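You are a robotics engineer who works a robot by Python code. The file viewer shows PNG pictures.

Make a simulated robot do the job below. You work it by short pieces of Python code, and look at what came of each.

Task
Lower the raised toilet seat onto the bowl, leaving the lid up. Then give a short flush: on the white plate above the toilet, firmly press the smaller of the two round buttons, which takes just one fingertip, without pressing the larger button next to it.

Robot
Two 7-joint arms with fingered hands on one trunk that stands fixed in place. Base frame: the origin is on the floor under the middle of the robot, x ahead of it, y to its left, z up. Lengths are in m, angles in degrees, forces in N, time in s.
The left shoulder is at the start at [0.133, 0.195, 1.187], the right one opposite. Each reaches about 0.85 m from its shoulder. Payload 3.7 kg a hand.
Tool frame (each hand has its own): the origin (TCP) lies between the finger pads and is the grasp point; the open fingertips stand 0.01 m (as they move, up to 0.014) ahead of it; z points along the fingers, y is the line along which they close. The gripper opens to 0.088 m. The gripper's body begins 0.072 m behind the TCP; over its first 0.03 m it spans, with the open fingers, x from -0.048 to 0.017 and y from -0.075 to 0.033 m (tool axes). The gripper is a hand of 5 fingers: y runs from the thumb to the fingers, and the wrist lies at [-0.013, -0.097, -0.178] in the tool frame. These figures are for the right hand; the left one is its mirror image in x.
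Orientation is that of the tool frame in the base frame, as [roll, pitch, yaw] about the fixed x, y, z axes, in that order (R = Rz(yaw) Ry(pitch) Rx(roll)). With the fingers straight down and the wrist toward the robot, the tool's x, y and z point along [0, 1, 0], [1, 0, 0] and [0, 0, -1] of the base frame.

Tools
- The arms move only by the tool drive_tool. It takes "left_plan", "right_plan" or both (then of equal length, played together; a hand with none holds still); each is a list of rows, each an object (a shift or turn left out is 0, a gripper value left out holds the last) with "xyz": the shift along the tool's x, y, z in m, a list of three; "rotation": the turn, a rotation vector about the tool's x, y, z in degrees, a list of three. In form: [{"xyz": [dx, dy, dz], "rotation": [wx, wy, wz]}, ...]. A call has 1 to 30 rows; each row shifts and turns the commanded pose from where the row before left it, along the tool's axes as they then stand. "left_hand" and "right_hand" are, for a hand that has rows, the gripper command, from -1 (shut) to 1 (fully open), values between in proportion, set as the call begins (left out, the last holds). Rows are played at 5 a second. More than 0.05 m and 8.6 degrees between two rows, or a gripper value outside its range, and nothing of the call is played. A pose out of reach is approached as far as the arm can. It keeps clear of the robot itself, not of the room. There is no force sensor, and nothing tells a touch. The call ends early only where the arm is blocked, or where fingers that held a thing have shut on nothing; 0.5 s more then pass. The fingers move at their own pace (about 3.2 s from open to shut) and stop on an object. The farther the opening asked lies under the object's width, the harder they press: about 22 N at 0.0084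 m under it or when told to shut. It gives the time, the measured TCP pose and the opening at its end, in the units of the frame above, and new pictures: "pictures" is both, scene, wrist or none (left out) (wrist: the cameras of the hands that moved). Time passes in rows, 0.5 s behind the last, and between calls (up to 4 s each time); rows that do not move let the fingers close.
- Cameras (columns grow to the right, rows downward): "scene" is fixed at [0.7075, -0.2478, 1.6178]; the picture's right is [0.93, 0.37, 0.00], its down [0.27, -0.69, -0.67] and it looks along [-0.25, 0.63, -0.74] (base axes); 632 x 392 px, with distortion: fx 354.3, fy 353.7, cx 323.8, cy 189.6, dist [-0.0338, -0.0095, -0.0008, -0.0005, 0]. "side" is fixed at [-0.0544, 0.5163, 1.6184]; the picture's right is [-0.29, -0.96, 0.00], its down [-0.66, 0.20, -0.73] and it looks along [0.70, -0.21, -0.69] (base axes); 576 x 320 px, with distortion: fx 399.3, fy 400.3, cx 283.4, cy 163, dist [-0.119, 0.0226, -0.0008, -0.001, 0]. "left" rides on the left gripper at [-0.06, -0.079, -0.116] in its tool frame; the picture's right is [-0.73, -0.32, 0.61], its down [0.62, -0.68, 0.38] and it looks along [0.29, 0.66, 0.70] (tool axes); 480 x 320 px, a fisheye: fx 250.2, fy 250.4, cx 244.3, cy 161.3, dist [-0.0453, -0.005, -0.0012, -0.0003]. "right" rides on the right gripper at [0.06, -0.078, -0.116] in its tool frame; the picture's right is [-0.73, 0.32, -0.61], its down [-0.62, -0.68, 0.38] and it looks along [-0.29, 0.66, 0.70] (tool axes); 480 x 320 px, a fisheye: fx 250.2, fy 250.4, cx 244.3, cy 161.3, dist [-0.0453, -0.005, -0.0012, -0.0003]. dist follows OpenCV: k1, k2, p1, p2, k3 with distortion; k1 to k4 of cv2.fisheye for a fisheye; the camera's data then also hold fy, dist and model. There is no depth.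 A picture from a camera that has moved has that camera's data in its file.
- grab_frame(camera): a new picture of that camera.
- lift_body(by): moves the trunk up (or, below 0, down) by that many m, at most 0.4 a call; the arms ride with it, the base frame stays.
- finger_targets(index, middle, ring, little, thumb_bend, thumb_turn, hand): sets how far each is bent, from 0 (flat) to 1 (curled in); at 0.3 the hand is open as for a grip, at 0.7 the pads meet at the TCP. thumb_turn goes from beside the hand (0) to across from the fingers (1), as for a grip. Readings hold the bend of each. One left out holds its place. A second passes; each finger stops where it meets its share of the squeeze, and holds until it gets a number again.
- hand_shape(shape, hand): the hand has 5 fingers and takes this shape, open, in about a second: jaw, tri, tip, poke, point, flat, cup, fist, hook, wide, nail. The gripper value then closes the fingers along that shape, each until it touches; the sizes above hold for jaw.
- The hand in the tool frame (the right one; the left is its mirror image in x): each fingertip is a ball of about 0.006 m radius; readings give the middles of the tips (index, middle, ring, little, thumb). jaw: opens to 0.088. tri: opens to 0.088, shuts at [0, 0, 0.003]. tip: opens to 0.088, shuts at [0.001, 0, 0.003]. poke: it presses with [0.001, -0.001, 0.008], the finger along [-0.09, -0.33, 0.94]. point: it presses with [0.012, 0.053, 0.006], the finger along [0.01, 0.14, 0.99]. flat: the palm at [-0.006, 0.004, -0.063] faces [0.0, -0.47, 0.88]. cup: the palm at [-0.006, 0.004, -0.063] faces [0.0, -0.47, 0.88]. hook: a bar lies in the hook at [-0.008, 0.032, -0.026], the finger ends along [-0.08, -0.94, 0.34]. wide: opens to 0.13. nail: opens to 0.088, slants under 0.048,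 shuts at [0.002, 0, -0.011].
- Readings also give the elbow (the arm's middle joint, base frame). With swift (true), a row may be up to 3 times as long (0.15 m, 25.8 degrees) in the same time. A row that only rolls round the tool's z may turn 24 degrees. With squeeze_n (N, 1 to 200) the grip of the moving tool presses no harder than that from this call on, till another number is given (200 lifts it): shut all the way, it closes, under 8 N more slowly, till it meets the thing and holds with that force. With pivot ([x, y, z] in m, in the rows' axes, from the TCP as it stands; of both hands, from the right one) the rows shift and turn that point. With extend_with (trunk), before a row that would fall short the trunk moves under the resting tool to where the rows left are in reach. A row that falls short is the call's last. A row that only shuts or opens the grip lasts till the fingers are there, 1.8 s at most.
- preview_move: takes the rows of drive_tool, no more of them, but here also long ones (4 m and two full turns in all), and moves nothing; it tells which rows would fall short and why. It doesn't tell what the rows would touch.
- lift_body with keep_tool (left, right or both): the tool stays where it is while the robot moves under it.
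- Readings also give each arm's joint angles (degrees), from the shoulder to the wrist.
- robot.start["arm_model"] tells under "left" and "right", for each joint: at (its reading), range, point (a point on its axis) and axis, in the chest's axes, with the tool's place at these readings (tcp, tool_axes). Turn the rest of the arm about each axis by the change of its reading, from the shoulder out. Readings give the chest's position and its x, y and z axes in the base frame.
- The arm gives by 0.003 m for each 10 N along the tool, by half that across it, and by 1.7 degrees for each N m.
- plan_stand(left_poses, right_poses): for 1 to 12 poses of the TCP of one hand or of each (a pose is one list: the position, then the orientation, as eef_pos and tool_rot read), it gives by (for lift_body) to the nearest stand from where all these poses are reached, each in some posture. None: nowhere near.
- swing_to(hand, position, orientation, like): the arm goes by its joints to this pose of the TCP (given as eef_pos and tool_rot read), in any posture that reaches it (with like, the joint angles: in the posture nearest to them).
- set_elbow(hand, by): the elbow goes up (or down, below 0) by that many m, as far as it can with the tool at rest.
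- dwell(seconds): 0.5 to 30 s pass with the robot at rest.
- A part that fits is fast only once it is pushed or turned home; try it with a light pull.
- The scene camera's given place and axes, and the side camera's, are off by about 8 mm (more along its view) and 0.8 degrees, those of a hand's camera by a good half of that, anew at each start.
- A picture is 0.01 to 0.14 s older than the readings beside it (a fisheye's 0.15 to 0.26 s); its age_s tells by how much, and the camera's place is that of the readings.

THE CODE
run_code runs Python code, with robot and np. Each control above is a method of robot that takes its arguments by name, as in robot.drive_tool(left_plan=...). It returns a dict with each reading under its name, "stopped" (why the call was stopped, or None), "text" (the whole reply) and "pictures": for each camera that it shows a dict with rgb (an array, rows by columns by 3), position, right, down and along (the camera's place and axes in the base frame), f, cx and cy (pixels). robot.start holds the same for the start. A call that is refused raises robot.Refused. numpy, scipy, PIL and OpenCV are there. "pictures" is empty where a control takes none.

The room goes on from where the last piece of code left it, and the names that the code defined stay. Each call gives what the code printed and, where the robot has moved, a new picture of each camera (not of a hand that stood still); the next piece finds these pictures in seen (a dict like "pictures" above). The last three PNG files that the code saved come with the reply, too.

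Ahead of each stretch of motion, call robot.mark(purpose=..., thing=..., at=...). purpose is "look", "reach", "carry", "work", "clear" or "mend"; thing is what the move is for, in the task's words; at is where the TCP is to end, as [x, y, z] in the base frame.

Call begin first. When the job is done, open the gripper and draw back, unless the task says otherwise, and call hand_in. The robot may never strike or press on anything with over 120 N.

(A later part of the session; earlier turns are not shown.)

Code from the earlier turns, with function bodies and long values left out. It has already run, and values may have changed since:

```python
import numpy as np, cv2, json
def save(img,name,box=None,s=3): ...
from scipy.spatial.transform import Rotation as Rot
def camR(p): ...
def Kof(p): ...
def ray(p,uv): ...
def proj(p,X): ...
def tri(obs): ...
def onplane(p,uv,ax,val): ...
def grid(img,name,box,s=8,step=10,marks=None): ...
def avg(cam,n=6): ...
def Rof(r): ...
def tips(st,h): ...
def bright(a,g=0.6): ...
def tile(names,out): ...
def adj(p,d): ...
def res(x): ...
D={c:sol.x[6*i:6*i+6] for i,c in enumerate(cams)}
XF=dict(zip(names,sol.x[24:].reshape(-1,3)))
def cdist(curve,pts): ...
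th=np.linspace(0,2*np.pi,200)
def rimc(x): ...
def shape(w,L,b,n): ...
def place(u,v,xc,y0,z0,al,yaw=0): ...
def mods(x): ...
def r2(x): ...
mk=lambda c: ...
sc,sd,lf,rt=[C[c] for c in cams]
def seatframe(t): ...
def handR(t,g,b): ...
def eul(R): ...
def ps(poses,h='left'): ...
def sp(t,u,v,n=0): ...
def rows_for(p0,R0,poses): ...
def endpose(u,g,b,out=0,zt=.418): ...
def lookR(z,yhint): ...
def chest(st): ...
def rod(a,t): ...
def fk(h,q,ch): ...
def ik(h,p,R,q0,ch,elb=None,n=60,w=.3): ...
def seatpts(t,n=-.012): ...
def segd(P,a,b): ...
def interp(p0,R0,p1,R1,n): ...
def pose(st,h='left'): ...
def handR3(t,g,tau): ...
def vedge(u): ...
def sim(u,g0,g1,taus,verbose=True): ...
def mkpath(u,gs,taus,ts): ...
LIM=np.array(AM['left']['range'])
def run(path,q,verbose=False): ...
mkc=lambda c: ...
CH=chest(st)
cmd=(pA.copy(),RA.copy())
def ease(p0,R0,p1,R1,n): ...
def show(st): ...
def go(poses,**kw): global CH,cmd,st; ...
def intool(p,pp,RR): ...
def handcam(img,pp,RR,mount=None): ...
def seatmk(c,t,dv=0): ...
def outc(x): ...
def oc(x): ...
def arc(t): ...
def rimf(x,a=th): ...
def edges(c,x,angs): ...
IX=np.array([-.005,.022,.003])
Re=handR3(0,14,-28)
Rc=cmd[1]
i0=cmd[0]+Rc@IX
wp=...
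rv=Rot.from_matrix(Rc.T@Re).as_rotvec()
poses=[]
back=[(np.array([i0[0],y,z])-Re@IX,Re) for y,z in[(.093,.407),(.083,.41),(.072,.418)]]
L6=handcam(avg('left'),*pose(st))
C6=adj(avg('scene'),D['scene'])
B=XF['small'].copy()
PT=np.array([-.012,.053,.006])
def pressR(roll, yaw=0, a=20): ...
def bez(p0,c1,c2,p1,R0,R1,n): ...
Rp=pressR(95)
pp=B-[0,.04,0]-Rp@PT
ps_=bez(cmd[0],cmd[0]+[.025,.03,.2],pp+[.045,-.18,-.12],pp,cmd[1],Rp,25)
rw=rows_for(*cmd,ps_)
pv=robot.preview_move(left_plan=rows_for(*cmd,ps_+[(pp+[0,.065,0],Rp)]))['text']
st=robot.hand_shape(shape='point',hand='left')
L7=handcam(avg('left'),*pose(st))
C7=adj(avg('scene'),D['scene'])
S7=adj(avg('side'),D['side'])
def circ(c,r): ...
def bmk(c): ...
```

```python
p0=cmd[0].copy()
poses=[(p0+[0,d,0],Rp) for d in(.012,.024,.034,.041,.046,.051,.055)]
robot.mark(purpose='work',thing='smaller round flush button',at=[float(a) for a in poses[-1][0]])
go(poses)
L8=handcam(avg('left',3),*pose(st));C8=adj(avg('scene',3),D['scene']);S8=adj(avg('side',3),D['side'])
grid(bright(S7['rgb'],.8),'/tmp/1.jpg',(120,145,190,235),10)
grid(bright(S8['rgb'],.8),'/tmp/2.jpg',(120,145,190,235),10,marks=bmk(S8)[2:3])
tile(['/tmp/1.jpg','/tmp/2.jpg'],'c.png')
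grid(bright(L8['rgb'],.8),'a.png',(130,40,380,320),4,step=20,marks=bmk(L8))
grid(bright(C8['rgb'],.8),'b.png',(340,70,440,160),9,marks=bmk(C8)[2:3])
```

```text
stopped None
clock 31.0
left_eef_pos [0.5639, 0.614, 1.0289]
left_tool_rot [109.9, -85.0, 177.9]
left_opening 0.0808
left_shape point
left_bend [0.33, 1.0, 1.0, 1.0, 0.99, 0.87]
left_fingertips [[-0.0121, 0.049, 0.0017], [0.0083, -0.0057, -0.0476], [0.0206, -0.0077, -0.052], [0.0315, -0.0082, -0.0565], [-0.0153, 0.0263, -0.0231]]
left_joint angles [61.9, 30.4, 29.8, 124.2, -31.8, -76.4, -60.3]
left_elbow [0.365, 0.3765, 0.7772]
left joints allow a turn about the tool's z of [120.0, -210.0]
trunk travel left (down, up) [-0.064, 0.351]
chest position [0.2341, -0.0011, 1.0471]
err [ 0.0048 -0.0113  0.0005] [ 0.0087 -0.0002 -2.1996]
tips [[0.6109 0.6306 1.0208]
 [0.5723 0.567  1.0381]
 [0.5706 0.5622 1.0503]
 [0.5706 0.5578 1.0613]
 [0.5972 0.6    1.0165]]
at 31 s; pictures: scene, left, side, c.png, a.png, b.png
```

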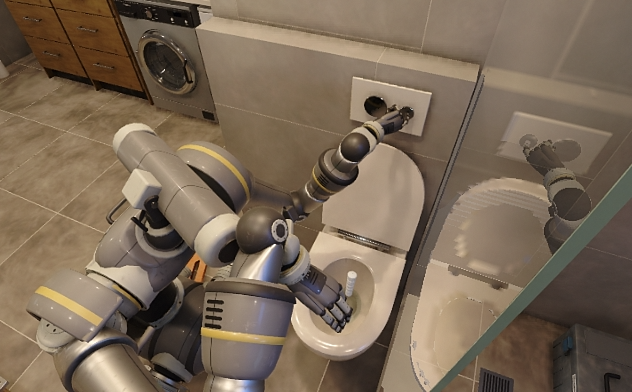

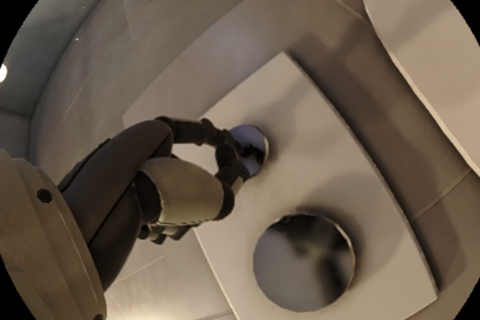

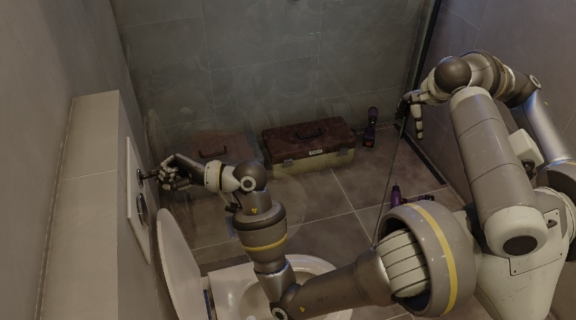

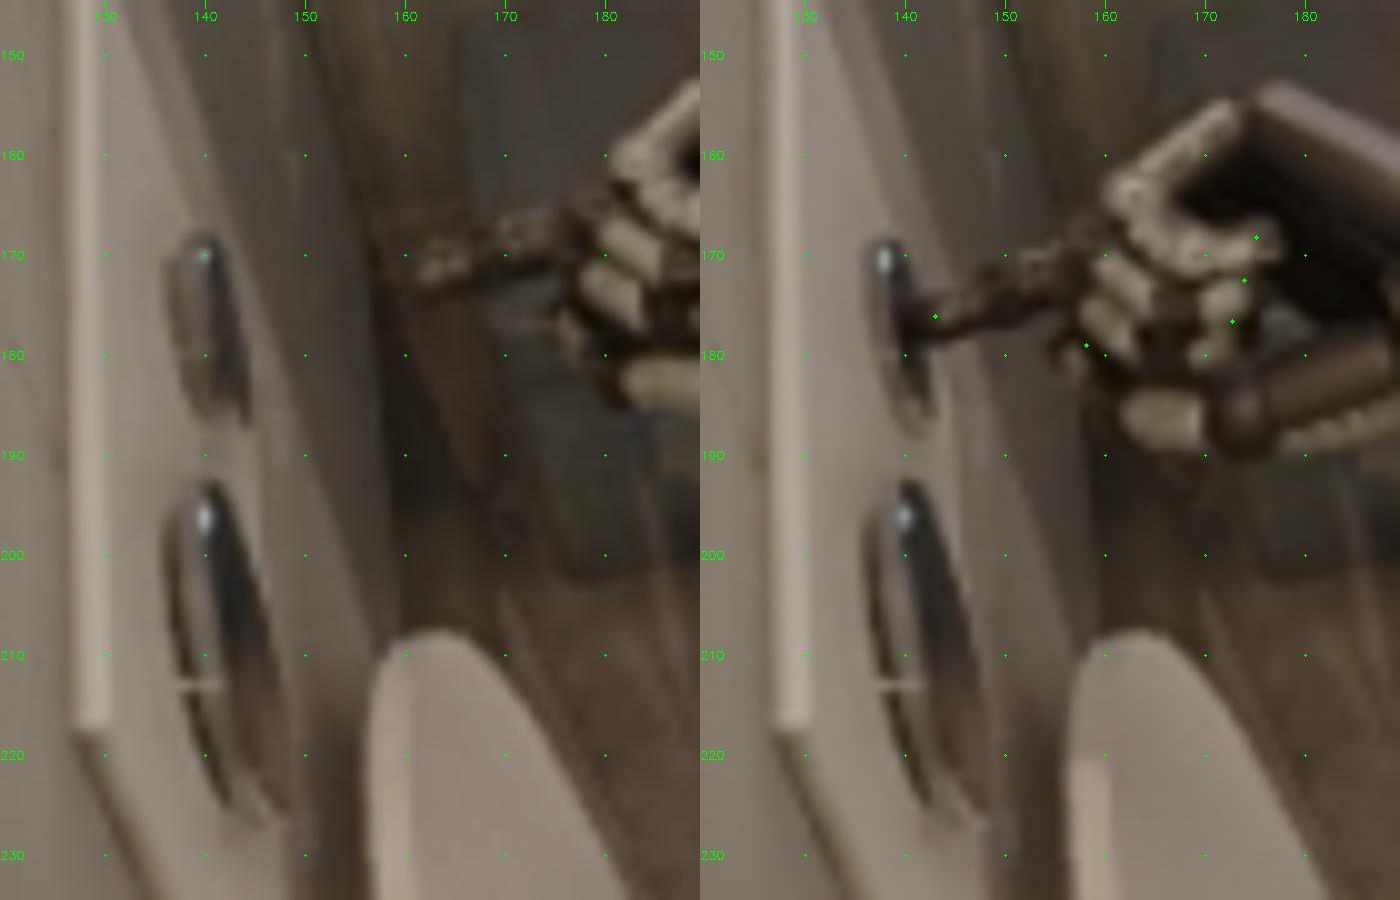

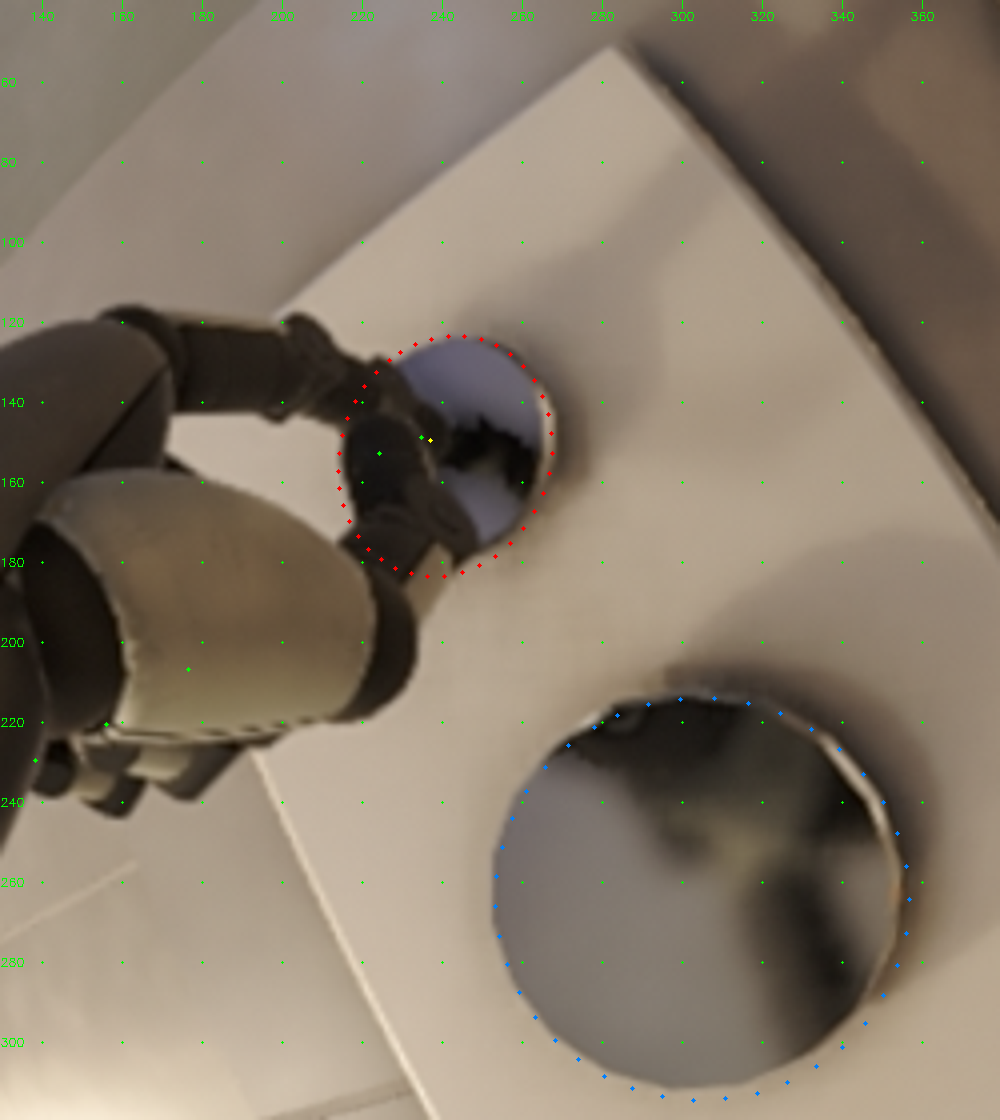

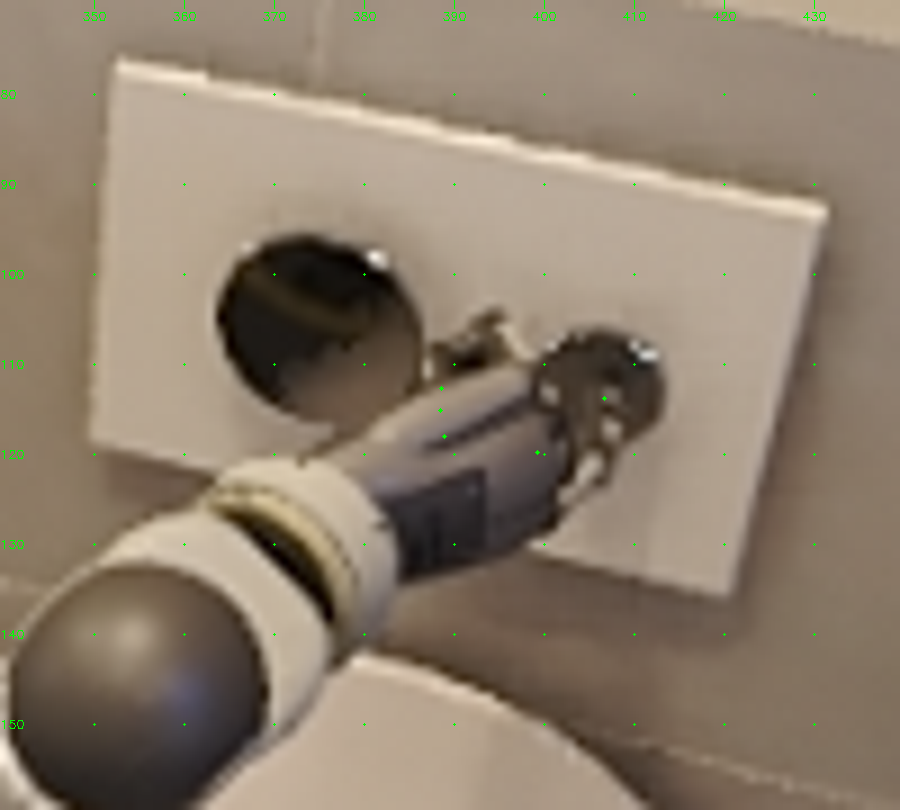

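```python
poses=ease(*cmd,cmd[0]+[.0,-.125,0],Rp,6)
pv=robot.preview_move(left_plan=rows_for(*cmd,poses))['text'];print(pv);assert pv.startswith('every')
robot.mark(purpose='clear',thing='smaller round flush button',at=[float(a) for a in poses[-1][0]])
go(poses)
st=robot.hand_shape(shape='jaw',hand='left');print(st['left_opening'],st['left_eef_pos'],tips(st,'left'))
C9=adj(avg('scene',3),D['scene']);S9=adj(avg('side',3),D['side'])
grid(bright(sd['rgb'],.8),'/tmp/1.jpg',(120,145,190,235),8)
grid(bright(S9['rgb'],.8),'/tmp/2.jpg',(120,145,190,235),8)
tile(['/tmp/1.jpg','/tmp/2.jpg'],'c.png')
grid(bright(C8['rgb'],.8),'/tmp/1.jpg',(280,60,440,380),3.5,step=40)
grid(bright(C9['rgb'],.8),'/tmp/2.jpg',(280,60,440,380),3.5,step=40,marks=seatmk(C9,0,.003)[:3:2])
tile(['/tmp/1.jpg','/tmp/2.jpg'],'b.png')
```

```text
every row is in reach
left fingertips at the last pose, as now bent (base frame): [[0.606, 0.518, 1.021], [0.569, 0.453, 1.038], [0.567, 0.449, 1.05], [0.568, 0.444, 1.061], [0.592, 0.488, 1.016]]
stopped None
clock 32.6
left_eef_pos [0.5598, 0.4995, 1.0278]
left_tool_rot [110.6, -84.9, 179.5]
left_opening 0.0808
left_shape point
left_bend [0.29, 1.0, 1.0, 1.0, 0.99, 0.87]
left_fingertips [[-0.0121, 0.0524, 0.0002], [0.0083, -0.0057, -0.0476], [0.0206, -0.0077, -0.052], [0.0315, -0.0082, -0.0565], [-0.0153, 0.0263, -0.0231]]
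left_joint angles [65.3, 22.5, 12.5, 135.6, -50.4, -90.0, -62.5]
left_elbow [0.3932, 0.3302, 0.7624]
left joints allow a turn about the tool's z of [110.0, -220.0]
trunk travel left (down, up) [-0.064, 0.351]
chest position [0.2361, 0.0009, 1.0475]
err [ 0.0007 -0.0008 -0.0006] [-0.0533 -0.0998  0.0977]
tips [[0.6098 0.5177 1.0201]
 [0.57   0.4528 1.0371]
 [0.5686 0.448  1.0493]
 [0.5687 0.4436 1.0603]
 [0.5937 0.4868 1.0155]]
0.0797 [0.5599, 0.4999, 1.0278] [[0.6053 0.5189 1.0265]
 [0.5978 0.5179 1.0396]
 [0.5968 0.5163 1.054 ]
 [0.5946 0.5022 1.0669]
 [0.5168 0.4871 1.0224]]
at 34 s; pictures: scene, left, side, c.png, b.png
```

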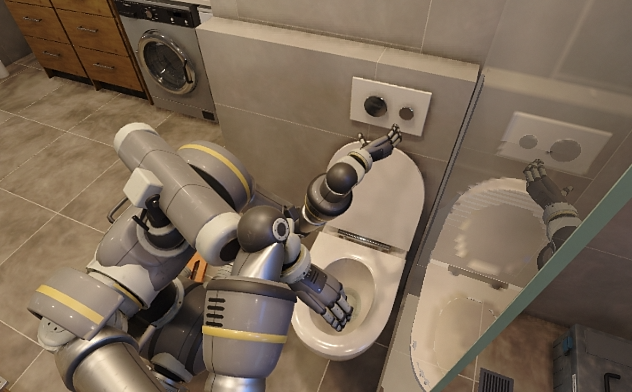

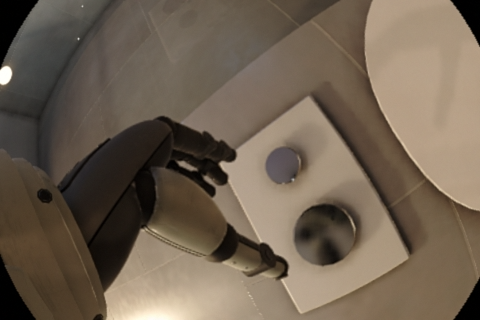

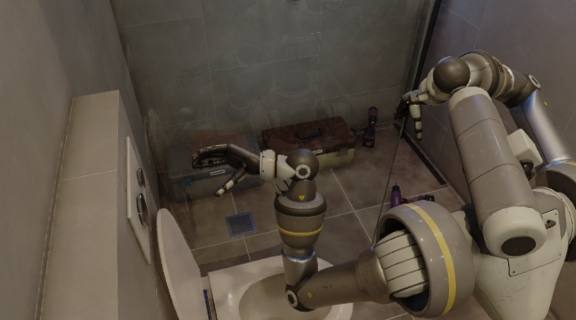

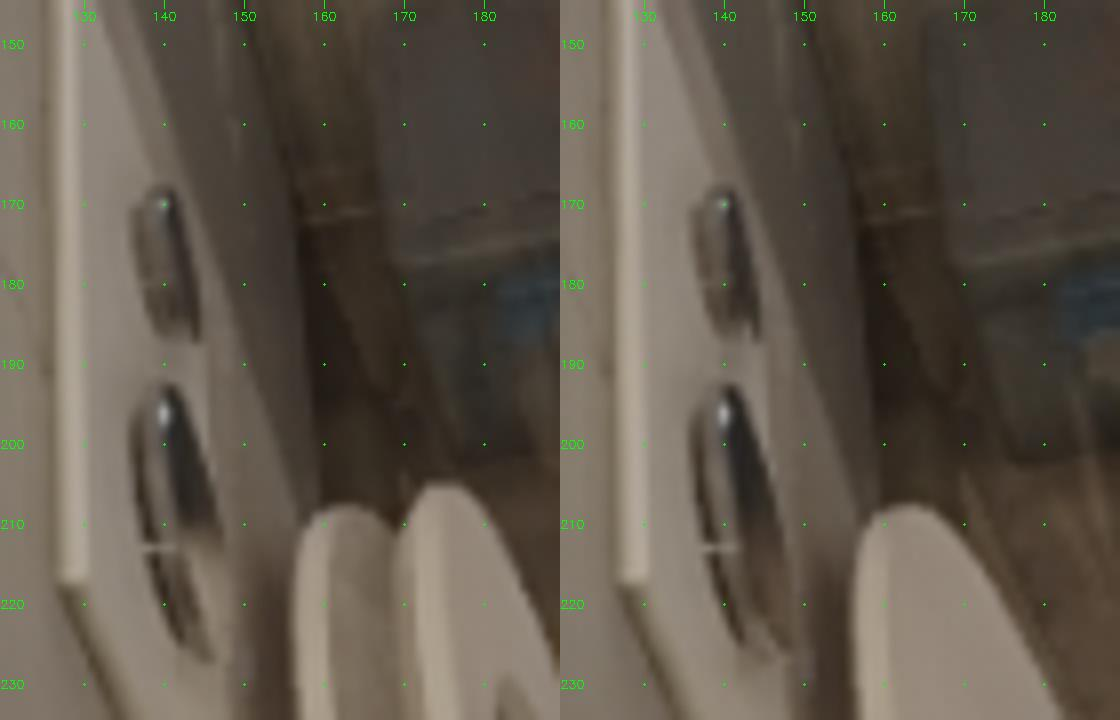

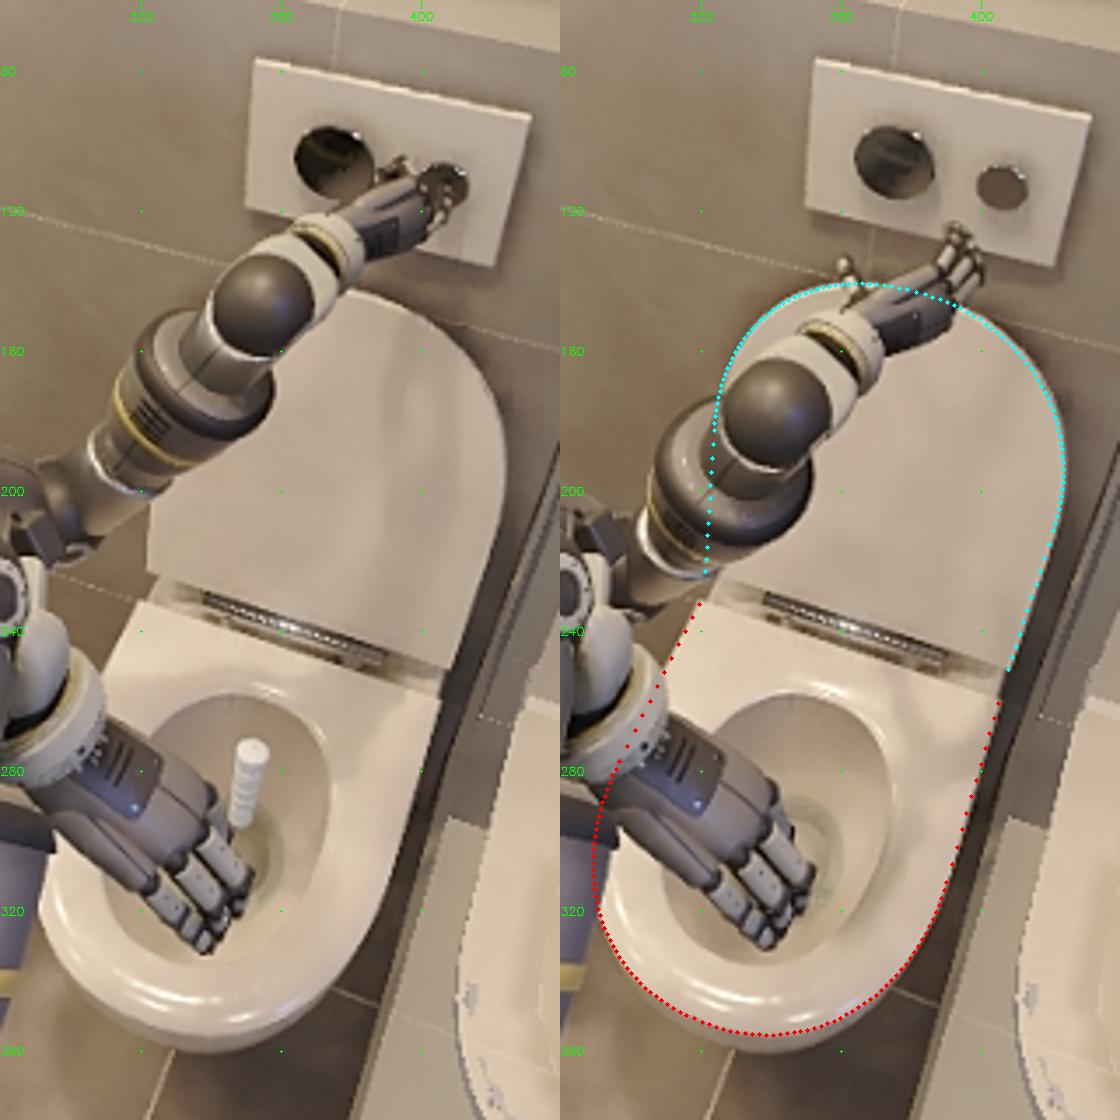

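Request:
hand_in()

```text
Handed in.
```

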